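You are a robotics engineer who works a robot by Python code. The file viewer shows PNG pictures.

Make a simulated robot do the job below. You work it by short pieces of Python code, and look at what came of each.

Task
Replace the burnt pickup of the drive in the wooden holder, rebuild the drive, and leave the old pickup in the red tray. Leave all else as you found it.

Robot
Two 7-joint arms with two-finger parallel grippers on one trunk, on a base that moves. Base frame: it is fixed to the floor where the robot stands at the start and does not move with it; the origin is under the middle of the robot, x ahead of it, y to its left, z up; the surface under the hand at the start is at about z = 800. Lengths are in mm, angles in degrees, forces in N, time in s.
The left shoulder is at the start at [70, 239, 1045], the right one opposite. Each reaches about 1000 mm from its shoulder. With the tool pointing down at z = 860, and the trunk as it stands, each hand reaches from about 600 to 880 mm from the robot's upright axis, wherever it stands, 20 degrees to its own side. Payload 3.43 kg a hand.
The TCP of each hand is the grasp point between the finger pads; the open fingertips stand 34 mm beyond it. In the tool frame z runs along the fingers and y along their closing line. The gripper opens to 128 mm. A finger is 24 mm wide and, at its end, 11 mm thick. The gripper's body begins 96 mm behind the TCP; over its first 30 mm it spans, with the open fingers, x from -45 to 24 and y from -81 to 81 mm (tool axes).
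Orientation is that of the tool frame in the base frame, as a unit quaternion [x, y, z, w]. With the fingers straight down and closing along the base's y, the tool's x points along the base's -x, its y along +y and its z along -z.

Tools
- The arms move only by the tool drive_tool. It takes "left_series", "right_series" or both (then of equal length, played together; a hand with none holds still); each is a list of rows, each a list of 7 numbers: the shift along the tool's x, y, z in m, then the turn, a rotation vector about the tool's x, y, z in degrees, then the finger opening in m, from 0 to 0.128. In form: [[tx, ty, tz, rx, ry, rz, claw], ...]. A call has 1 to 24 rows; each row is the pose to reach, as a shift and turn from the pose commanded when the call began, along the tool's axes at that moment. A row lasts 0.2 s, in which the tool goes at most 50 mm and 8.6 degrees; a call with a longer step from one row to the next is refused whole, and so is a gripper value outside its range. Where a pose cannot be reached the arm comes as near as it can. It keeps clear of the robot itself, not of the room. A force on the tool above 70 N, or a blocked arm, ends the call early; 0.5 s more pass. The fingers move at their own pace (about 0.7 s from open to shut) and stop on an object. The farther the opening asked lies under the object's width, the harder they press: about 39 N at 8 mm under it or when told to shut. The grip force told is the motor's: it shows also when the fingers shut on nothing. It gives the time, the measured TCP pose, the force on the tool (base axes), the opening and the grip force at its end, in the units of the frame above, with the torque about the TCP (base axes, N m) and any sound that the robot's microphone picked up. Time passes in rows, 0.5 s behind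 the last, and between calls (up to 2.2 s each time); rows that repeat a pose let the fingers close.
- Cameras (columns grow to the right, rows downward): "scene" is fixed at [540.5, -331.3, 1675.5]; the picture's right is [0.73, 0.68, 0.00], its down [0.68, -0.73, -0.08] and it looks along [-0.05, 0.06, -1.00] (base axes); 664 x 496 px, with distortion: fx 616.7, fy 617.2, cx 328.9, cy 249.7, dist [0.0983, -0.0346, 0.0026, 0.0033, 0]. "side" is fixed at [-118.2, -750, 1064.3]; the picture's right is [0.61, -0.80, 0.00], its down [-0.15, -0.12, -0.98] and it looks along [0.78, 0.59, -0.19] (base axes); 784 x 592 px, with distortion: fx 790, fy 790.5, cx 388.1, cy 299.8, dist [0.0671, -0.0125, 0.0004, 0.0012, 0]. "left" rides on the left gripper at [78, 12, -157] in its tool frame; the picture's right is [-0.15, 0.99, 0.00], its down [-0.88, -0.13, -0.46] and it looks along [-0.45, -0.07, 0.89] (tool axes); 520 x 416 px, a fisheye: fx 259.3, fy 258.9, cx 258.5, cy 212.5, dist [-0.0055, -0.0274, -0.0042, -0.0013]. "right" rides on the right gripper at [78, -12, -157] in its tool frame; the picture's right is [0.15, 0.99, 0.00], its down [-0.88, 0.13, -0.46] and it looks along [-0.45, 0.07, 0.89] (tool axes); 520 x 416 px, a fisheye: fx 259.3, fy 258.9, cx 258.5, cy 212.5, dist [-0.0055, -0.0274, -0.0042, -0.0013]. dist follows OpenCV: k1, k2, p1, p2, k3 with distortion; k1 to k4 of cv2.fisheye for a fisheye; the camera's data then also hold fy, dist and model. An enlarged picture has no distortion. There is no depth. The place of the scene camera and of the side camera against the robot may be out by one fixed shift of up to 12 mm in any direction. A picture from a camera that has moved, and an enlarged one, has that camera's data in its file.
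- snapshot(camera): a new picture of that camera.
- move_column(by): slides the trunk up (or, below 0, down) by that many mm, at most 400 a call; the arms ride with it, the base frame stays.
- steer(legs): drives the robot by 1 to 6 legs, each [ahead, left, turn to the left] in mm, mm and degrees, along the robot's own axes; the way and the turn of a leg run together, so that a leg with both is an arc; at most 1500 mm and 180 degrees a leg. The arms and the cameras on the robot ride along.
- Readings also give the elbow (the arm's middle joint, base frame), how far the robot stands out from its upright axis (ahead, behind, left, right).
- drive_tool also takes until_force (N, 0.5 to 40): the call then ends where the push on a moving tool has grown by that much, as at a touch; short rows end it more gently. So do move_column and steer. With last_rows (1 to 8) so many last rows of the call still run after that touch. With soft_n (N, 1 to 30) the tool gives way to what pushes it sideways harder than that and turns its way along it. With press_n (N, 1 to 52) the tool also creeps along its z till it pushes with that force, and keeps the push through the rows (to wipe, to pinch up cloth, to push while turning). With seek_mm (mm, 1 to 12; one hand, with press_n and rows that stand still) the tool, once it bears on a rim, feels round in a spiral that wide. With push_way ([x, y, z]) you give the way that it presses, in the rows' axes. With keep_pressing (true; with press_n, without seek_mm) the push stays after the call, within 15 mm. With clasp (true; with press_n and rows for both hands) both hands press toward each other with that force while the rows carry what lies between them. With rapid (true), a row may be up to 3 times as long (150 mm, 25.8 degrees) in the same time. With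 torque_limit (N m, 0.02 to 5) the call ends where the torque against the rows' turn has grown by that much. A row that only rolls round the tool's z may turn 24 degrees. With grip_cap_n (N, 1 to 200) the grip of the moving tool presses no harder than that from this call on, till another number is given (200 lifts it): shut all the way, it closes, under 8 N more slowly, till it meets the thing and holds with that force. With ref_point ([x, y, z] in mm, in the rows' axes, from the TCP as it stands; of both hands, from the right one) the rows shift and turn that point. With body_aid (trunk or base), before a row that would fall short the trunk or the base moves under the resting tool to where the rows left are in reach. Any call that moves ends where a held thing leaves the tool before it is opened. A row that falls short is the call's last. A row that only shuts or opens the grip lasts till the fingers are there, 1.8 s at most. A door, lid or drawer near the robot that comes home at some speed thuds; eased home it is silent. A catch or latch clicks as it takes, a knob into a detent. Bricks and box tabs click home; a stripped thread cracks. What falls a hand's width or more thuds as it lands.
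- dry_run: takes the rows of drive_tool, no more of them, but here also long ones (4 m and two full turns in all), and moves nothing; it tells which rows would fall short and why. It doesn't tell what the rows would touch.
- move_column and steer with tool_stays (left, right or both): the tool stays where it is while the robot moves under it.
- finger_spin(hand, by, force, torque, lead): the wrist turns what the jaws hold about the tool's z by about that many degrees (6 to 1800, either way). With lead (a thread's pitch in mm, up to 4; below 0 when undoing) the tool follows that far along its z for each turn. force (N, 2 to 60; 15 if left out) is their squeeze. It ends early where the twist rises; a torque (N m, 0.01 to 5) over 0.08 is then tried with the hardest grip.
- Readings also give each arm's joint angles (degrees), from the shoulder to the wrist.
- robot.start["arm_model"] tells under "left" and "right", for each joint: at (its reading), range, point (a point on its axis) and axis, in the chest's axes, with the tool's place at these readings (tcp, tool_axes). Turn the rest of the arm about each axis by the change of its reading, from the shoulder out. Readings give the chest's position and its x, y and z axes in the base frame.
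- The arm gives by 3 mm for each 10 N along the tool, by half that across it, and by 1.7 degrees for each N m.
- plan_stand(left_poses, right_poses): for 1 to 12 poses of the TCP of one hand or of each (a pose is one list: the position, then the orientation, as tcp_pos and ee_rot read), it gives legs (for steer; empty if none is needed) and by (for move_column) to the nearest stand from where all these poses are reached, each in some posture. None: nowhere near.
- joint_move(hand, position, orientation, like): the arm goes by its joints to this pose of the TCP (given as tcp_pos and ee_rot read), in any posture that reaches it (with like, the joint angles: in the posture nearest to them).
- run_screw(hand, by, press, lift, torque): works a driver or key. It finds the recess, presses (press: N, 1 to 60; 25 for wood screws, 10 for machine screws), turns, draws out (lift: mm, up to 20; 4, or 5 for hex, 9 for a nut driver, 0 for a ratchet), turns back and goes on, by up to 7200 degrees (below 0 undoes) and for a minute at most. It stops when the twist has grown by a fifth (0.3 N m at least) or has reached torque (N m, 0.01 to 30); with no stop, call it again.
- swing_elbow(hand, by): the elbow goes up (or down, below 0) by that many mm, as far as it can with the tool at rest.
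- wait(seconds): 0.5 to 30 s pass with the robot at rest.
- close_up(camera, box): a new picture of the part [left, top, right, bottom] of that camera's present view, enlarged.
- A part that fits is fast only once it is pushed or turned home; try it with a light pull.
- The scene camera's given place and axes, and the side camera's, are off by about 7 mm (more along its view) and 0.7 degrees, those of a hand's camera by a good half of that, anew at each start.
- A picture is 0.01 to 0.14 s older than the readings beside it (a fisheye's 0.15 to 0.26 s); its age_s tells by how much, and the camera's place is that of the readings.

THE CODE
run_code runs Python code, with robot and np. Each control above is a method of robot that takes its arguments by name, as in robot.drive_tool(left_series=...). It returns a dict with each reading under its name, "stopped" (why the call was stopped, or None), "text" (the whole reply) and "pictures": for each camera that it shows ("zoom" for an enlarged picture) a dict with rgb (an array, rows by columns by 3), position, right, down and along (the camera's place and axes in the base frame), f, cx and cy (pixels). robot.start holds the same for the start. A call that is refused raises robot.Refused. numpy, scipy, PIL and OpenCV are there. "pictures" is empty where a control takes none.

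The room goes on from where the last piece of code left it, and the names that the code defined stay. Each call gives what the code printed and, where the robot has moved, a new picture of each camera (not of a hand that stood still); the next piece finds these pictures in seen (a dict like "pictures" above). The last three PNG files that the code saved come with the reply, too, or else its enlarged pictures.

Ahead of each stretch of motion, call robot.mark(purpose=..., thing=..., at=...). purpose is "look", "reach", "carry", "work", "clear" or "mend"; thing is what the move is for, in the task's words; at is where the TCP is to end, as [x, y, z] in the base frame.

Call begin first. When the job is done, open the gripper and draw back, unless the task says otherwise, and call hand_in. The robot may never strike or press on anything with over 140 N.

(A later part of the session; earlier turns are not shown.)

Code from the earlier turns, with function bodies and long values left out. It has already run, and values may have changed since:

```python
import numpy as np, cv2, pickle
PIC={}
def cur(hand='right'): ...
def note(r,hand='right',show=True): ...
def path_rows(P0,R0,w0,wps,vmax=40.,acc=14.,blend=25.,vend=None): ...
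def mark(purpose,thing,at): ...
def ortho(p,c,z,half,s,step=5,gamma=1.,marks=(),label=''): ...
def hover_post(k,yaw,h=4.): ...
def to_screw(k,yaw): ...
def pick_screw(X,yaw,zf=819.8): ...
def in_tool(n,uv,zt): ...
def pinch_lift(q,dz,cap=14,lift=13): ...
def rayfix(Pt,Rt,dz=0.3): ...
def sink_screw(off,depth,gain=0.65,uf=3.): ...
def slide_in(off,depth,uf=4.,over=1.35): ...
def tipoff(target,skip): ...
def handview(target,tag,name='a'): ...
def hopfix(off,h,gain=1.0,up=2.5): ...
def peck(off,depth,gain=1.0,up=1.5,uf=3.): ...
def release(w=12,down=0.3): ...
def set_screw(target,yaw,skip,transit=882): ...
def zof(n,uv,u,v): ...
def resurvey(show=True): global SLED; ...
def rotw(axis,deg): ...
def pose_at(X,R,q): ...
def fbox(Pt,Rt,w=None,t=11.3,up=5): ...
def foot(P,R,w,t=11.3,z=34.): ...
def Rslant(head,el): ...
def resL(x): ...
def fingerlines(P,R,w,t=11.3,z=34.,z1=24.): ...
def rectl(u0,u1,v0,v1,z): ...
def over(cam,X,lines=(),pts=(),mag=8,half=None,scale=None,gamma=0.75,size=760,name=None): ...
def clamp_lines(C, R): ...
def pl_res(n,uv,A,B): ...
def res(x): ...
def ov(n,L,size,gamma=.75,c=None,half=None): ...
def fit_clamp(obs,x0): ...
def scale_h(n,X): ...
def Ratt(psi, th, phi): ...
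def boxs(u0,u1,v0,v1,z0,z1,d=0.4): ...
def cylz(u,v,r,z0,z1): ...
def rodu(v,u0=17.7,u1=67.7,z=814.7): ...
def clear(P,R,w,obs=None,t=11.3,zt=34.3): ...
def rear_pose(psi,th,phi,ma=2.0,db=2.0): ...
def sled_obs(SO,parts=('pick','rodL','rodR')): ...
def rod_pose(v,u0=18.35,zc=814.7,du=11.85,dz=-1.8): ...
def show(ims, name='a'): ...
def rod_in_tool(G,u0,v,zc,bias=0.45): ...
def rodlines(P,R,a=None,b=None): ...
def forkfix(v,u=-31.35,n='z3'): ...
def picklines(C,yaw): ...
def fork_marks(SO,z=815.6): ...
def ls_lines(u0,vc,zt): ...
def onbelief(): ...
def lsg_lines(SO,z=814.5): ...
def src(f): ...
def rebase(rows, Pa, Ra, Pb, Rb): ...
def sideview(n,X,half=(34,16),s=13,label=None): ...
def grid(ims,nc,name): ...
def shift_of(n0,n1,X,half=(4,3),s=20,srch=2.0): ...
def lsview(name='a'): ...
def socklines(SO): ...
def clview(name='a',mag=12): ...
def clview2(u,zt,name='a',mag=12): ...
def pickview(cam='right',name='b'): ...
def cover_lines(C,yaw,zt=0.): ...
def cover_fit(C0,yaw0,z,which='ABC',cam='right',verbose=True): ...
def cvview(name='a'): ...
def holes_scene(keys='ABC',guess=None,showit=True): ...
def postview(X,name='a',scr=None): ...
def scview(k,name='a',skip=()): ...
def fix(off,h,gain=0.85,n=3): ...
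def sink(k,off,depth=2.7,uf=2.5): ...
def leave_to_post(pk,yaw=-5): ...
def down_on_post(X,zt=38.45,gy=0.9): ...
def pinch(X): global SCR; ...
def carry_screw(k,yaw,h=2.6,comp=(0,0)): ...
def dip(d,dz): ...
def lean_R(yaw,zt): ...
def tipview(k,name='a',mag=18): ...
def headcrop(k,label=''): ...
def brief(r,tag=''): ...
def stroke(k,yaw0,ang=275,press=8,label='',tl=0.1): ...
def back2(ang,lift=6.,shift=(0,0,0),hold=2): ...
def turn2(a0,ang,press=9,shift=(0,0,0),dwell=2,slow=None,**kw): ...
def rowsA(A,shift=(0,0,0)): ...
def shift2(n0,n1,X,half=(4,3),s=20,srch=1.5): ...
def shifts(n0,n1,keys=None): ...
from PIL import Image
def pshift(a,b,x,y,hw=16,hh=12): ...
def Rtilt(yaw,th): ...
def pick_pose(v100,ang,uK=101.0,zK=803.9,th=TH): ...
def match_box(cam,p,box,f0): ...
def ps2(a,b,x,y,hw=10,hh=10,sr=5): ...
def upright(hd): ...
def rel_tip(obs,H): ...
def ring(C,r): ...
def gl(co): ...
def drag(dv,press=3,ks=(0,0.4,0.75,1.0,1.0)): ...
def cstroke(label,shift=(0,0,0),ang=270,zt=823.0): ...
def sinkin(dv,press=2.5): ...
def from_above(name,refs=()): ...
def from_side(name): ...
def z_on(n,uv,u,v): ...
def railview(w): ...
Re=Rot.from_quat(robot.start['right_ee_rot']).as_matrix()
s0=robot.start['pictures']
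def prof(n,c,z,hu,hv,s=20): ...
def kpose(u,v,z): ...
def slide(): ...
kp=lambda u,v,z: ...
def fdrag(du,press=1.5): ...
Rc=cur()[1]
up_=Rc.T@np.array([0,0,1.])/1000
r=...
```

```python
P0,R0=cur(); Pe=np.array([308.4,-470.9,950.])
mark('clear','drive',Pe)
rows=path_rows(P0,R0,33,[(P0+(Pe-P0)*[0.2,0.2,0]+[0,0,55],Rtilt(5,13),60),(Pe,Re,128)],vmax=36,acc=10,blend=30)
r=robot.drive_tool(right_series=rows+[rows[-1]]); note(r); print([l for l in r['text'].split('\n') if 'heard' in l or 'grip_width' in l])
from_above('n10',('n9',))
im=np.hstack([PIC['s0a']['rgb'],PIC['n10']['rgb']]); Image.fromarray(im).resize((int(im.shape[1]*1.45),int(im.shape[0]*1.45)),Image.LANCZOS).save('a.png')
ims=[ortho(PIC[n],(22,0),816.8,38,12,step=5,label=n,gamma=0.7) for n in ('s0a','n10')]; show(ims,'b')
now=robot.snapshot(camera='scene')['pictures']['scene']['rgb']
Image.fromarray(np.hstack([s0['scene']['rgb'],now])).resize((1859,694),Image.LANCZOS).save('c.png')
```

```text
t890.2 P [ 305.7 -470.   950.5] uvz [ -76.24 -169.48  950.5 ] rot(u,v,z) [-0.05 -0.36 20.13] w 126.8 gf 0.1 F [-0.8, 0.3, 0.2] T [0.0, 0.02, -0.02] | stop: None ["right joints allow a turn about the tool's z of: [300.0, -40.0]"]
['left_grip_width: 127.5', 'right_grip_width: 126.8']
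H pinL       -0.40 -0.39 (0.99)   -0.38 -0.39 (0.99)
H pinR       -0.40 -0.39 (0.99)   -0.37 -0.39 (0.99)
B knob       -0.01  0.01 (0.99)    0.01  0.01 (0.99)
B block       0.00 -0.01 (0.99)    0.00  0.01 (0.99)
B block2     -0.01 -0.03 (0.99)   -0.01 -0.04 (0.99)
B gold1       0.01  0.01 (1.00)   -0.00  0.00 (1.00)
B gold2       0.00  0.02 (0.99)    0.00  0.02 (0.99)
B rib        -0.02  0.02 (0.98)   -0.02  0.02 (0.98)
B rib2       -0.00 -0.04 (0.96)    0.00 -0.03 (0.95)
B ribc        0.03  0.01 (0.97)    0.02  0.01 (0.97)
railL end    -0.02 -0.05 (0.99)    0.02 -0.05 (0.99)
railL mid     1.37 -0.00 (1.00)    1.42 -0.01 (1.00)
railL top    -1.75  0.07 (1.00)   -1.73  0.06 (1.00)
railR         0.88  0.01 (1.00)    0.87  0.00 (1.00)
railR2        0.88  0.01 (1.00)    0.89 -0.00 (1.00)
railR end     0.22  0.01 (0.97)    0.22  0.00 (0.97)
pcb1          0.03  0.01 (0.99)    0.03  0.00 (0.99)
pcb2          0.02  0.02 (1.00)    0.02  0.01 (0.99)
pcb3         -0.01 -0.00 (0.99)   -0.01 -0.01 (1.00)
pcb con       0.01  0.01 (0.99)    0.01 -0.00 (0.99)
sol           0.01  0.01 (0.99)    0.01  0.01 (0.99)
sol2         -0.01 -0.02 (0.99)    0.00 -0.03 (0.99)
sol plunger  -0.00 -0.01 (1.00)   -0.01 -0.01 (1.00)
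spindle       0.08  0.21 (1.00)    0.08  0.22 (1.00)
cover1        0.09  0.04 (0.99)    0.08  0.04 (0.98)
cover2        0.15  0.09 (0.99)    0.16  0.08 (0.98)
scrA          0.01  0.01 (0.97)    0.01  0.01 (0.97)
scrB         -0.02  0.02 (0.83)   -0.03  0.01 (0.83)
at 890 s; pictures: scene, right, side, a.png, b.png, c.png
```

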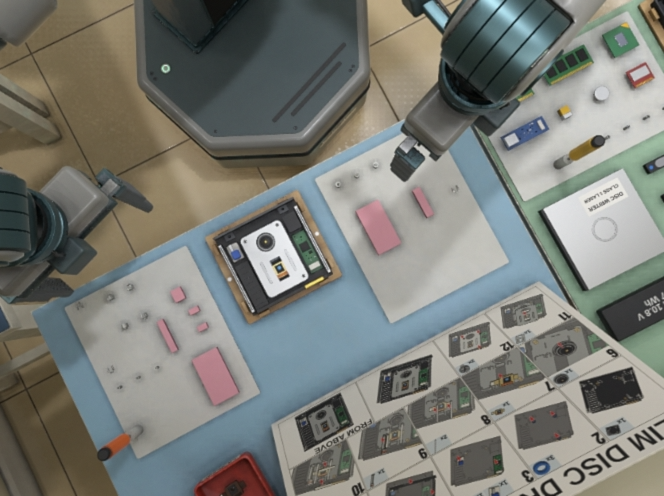

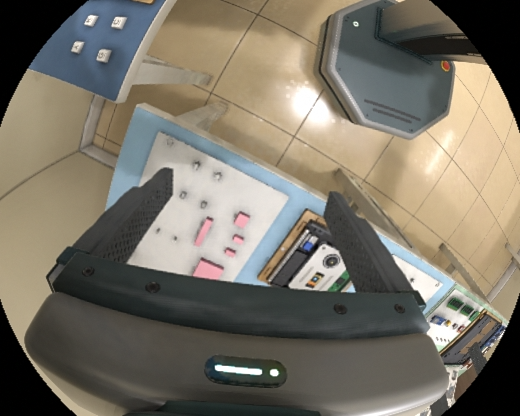

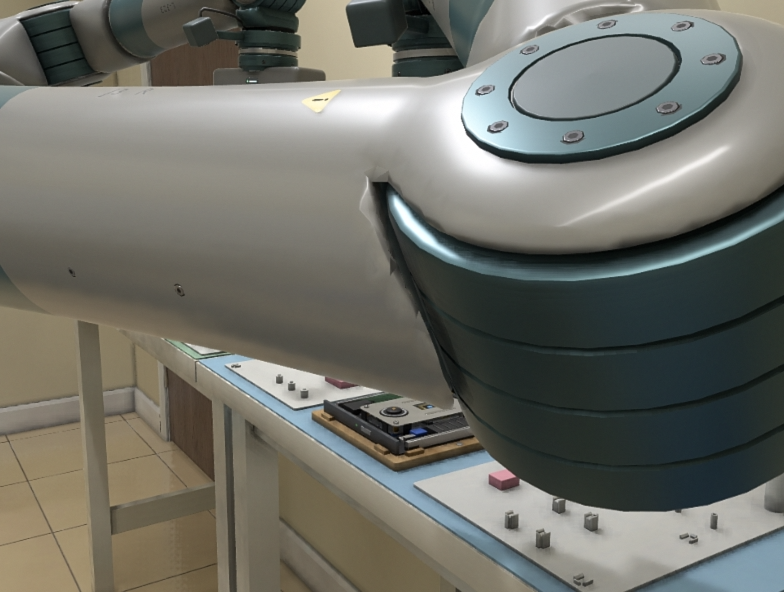

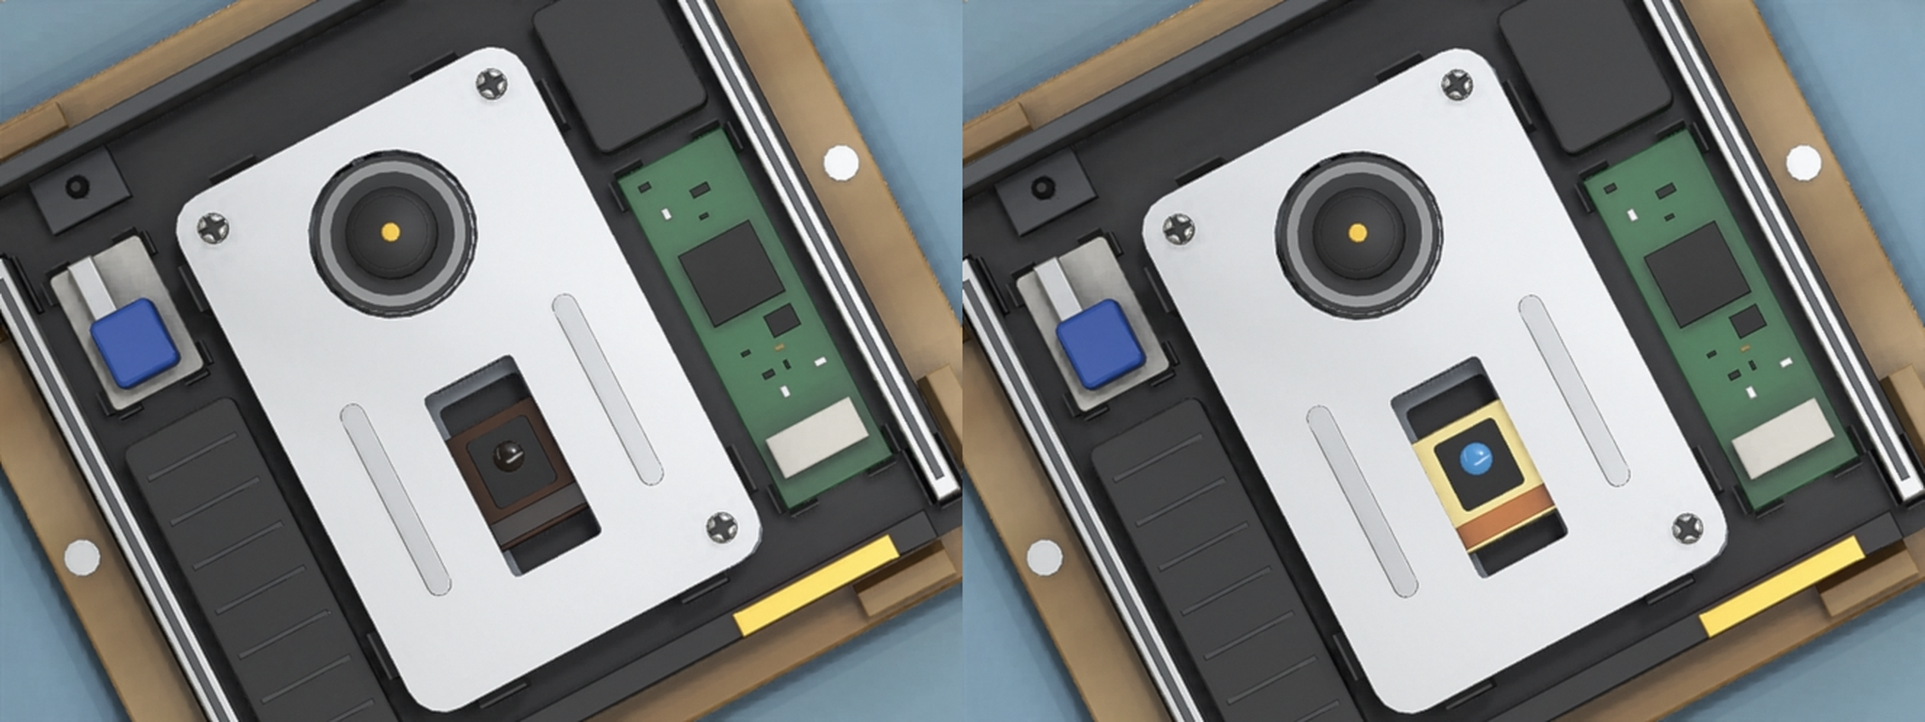

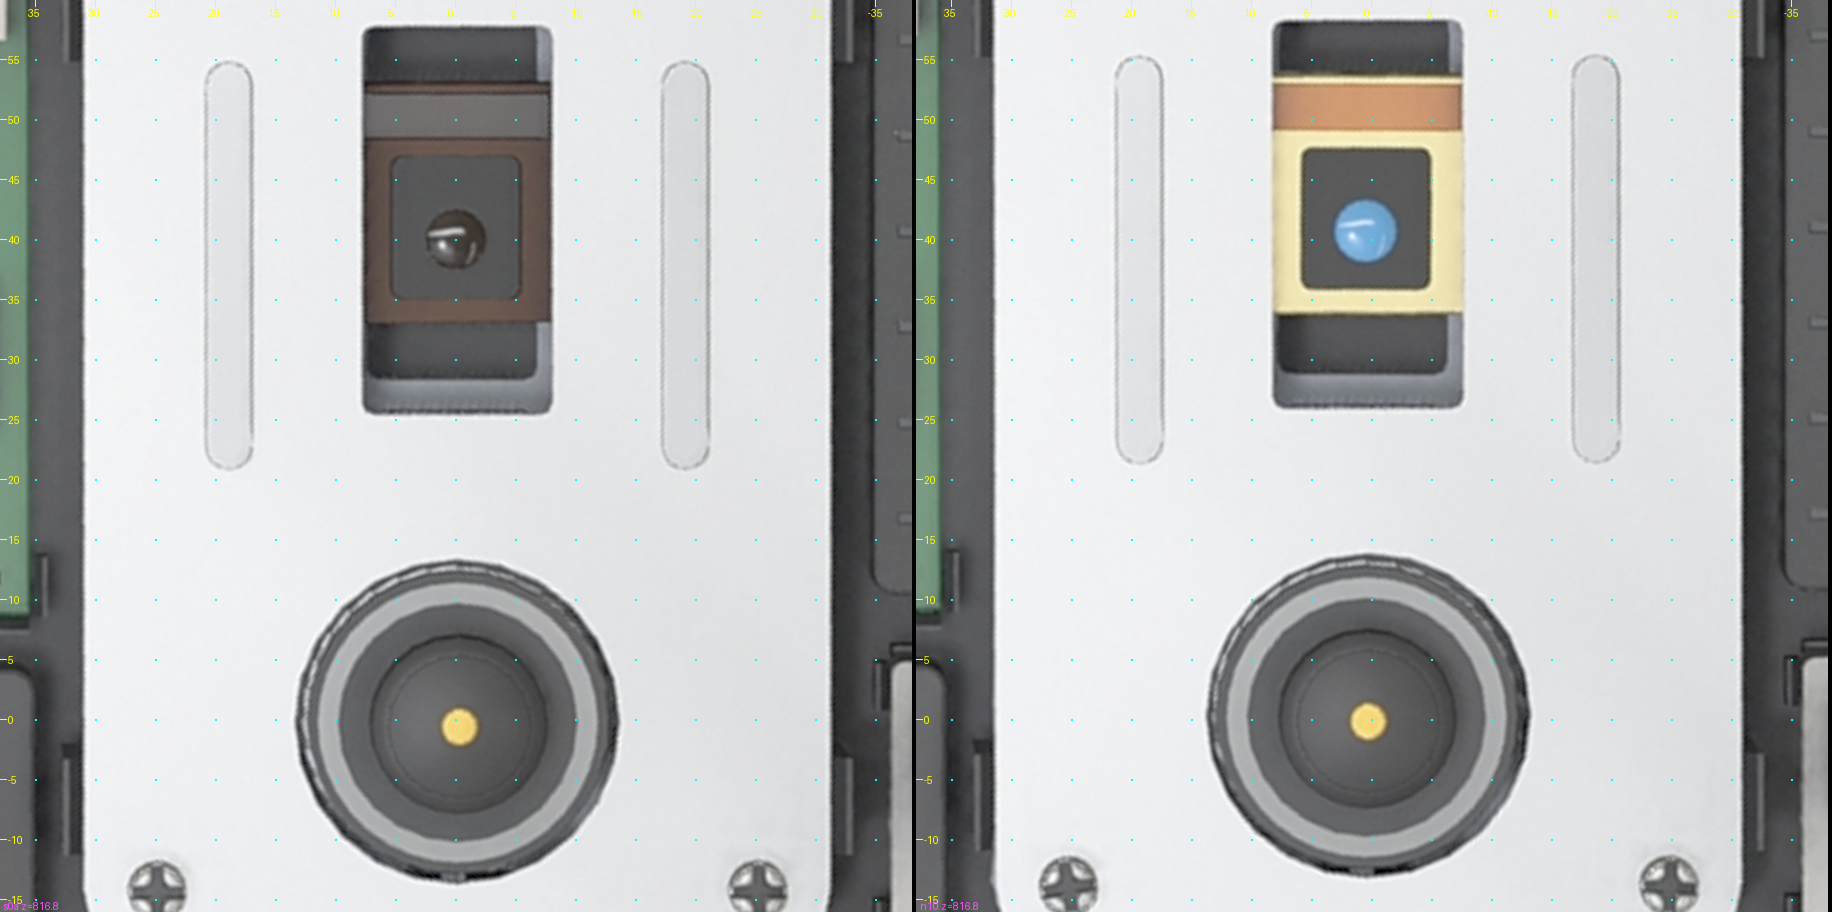

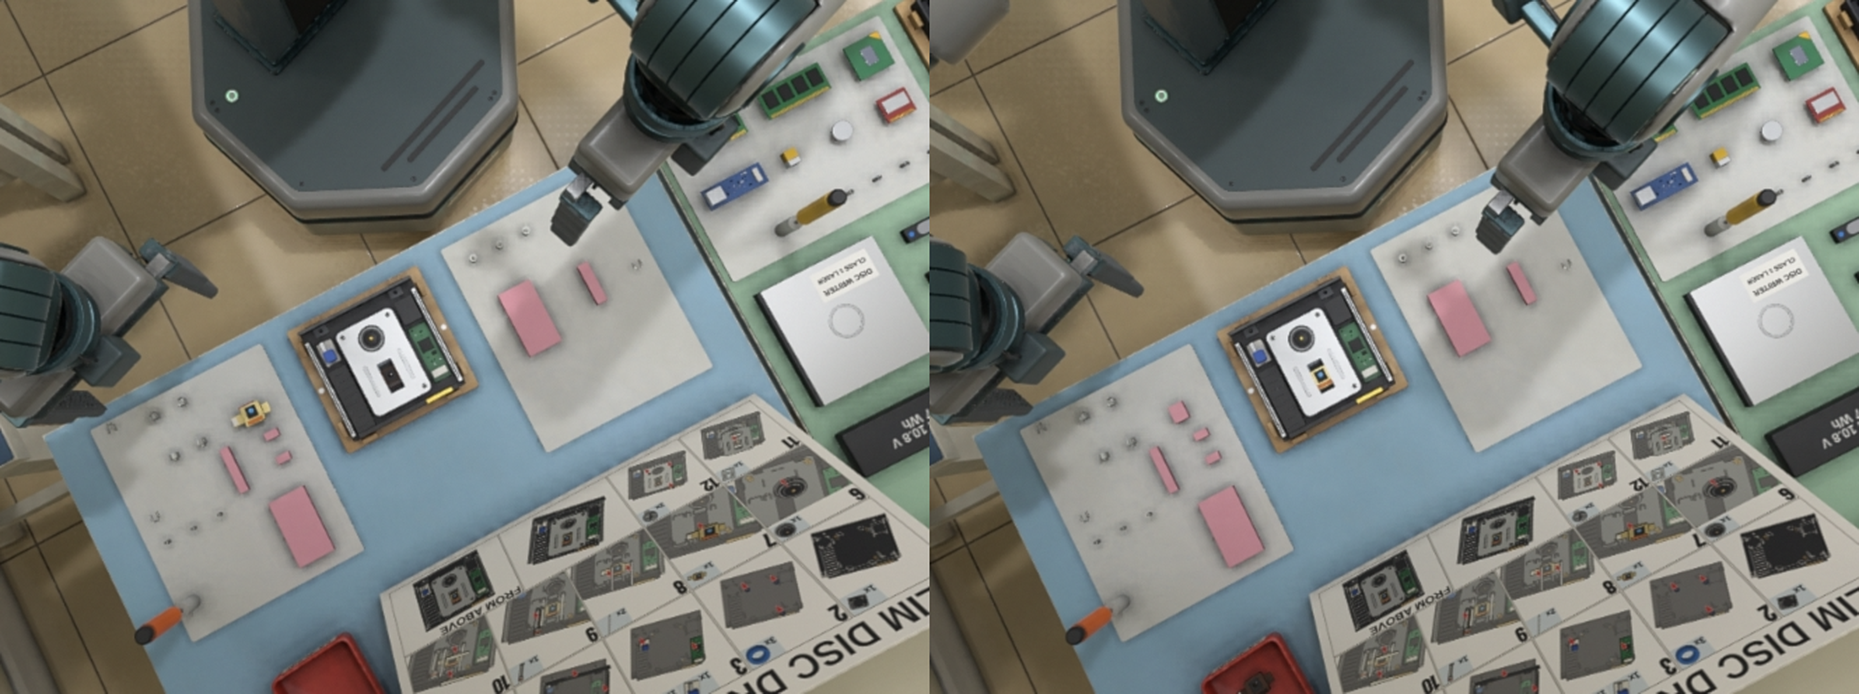

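```python
from PIL import Image
a = robot.snapshot(camera="scene")["pictures"]["scene"]["rgb"]
b = robot.snapshot(camera="side")["pictures"]["side"]["rgb"]
s0 = robot.start["pictures"]["scene"]["rgb"]
Image.fromarray(np.hstack([np.asarray(s0), np.asarray(a)]).astype(np.uint8)).save("final_scene_cmp.png")
Image.fromarray(np.asarray(b).astype(np.uint8)).save("final_side.png")
print("ok")
```

```text
ok
at 890 s; pictures: final_scene_cmp.png, final_side.png
```

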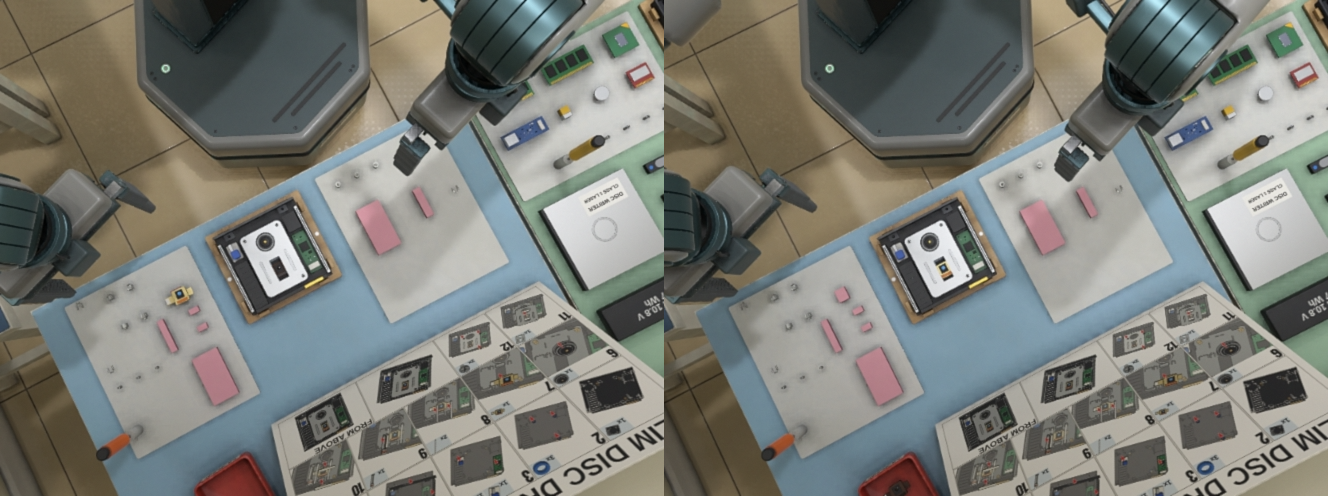

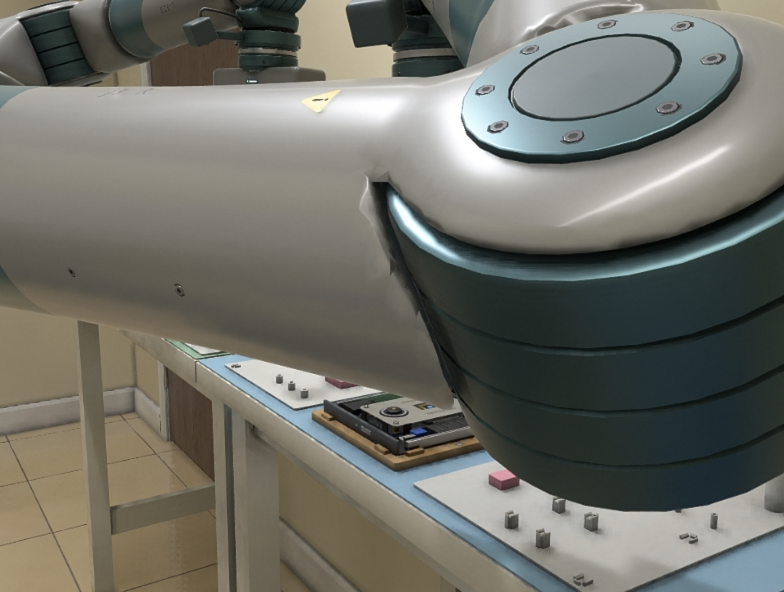

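Request:
hand_in()

```text
Handed in.
```

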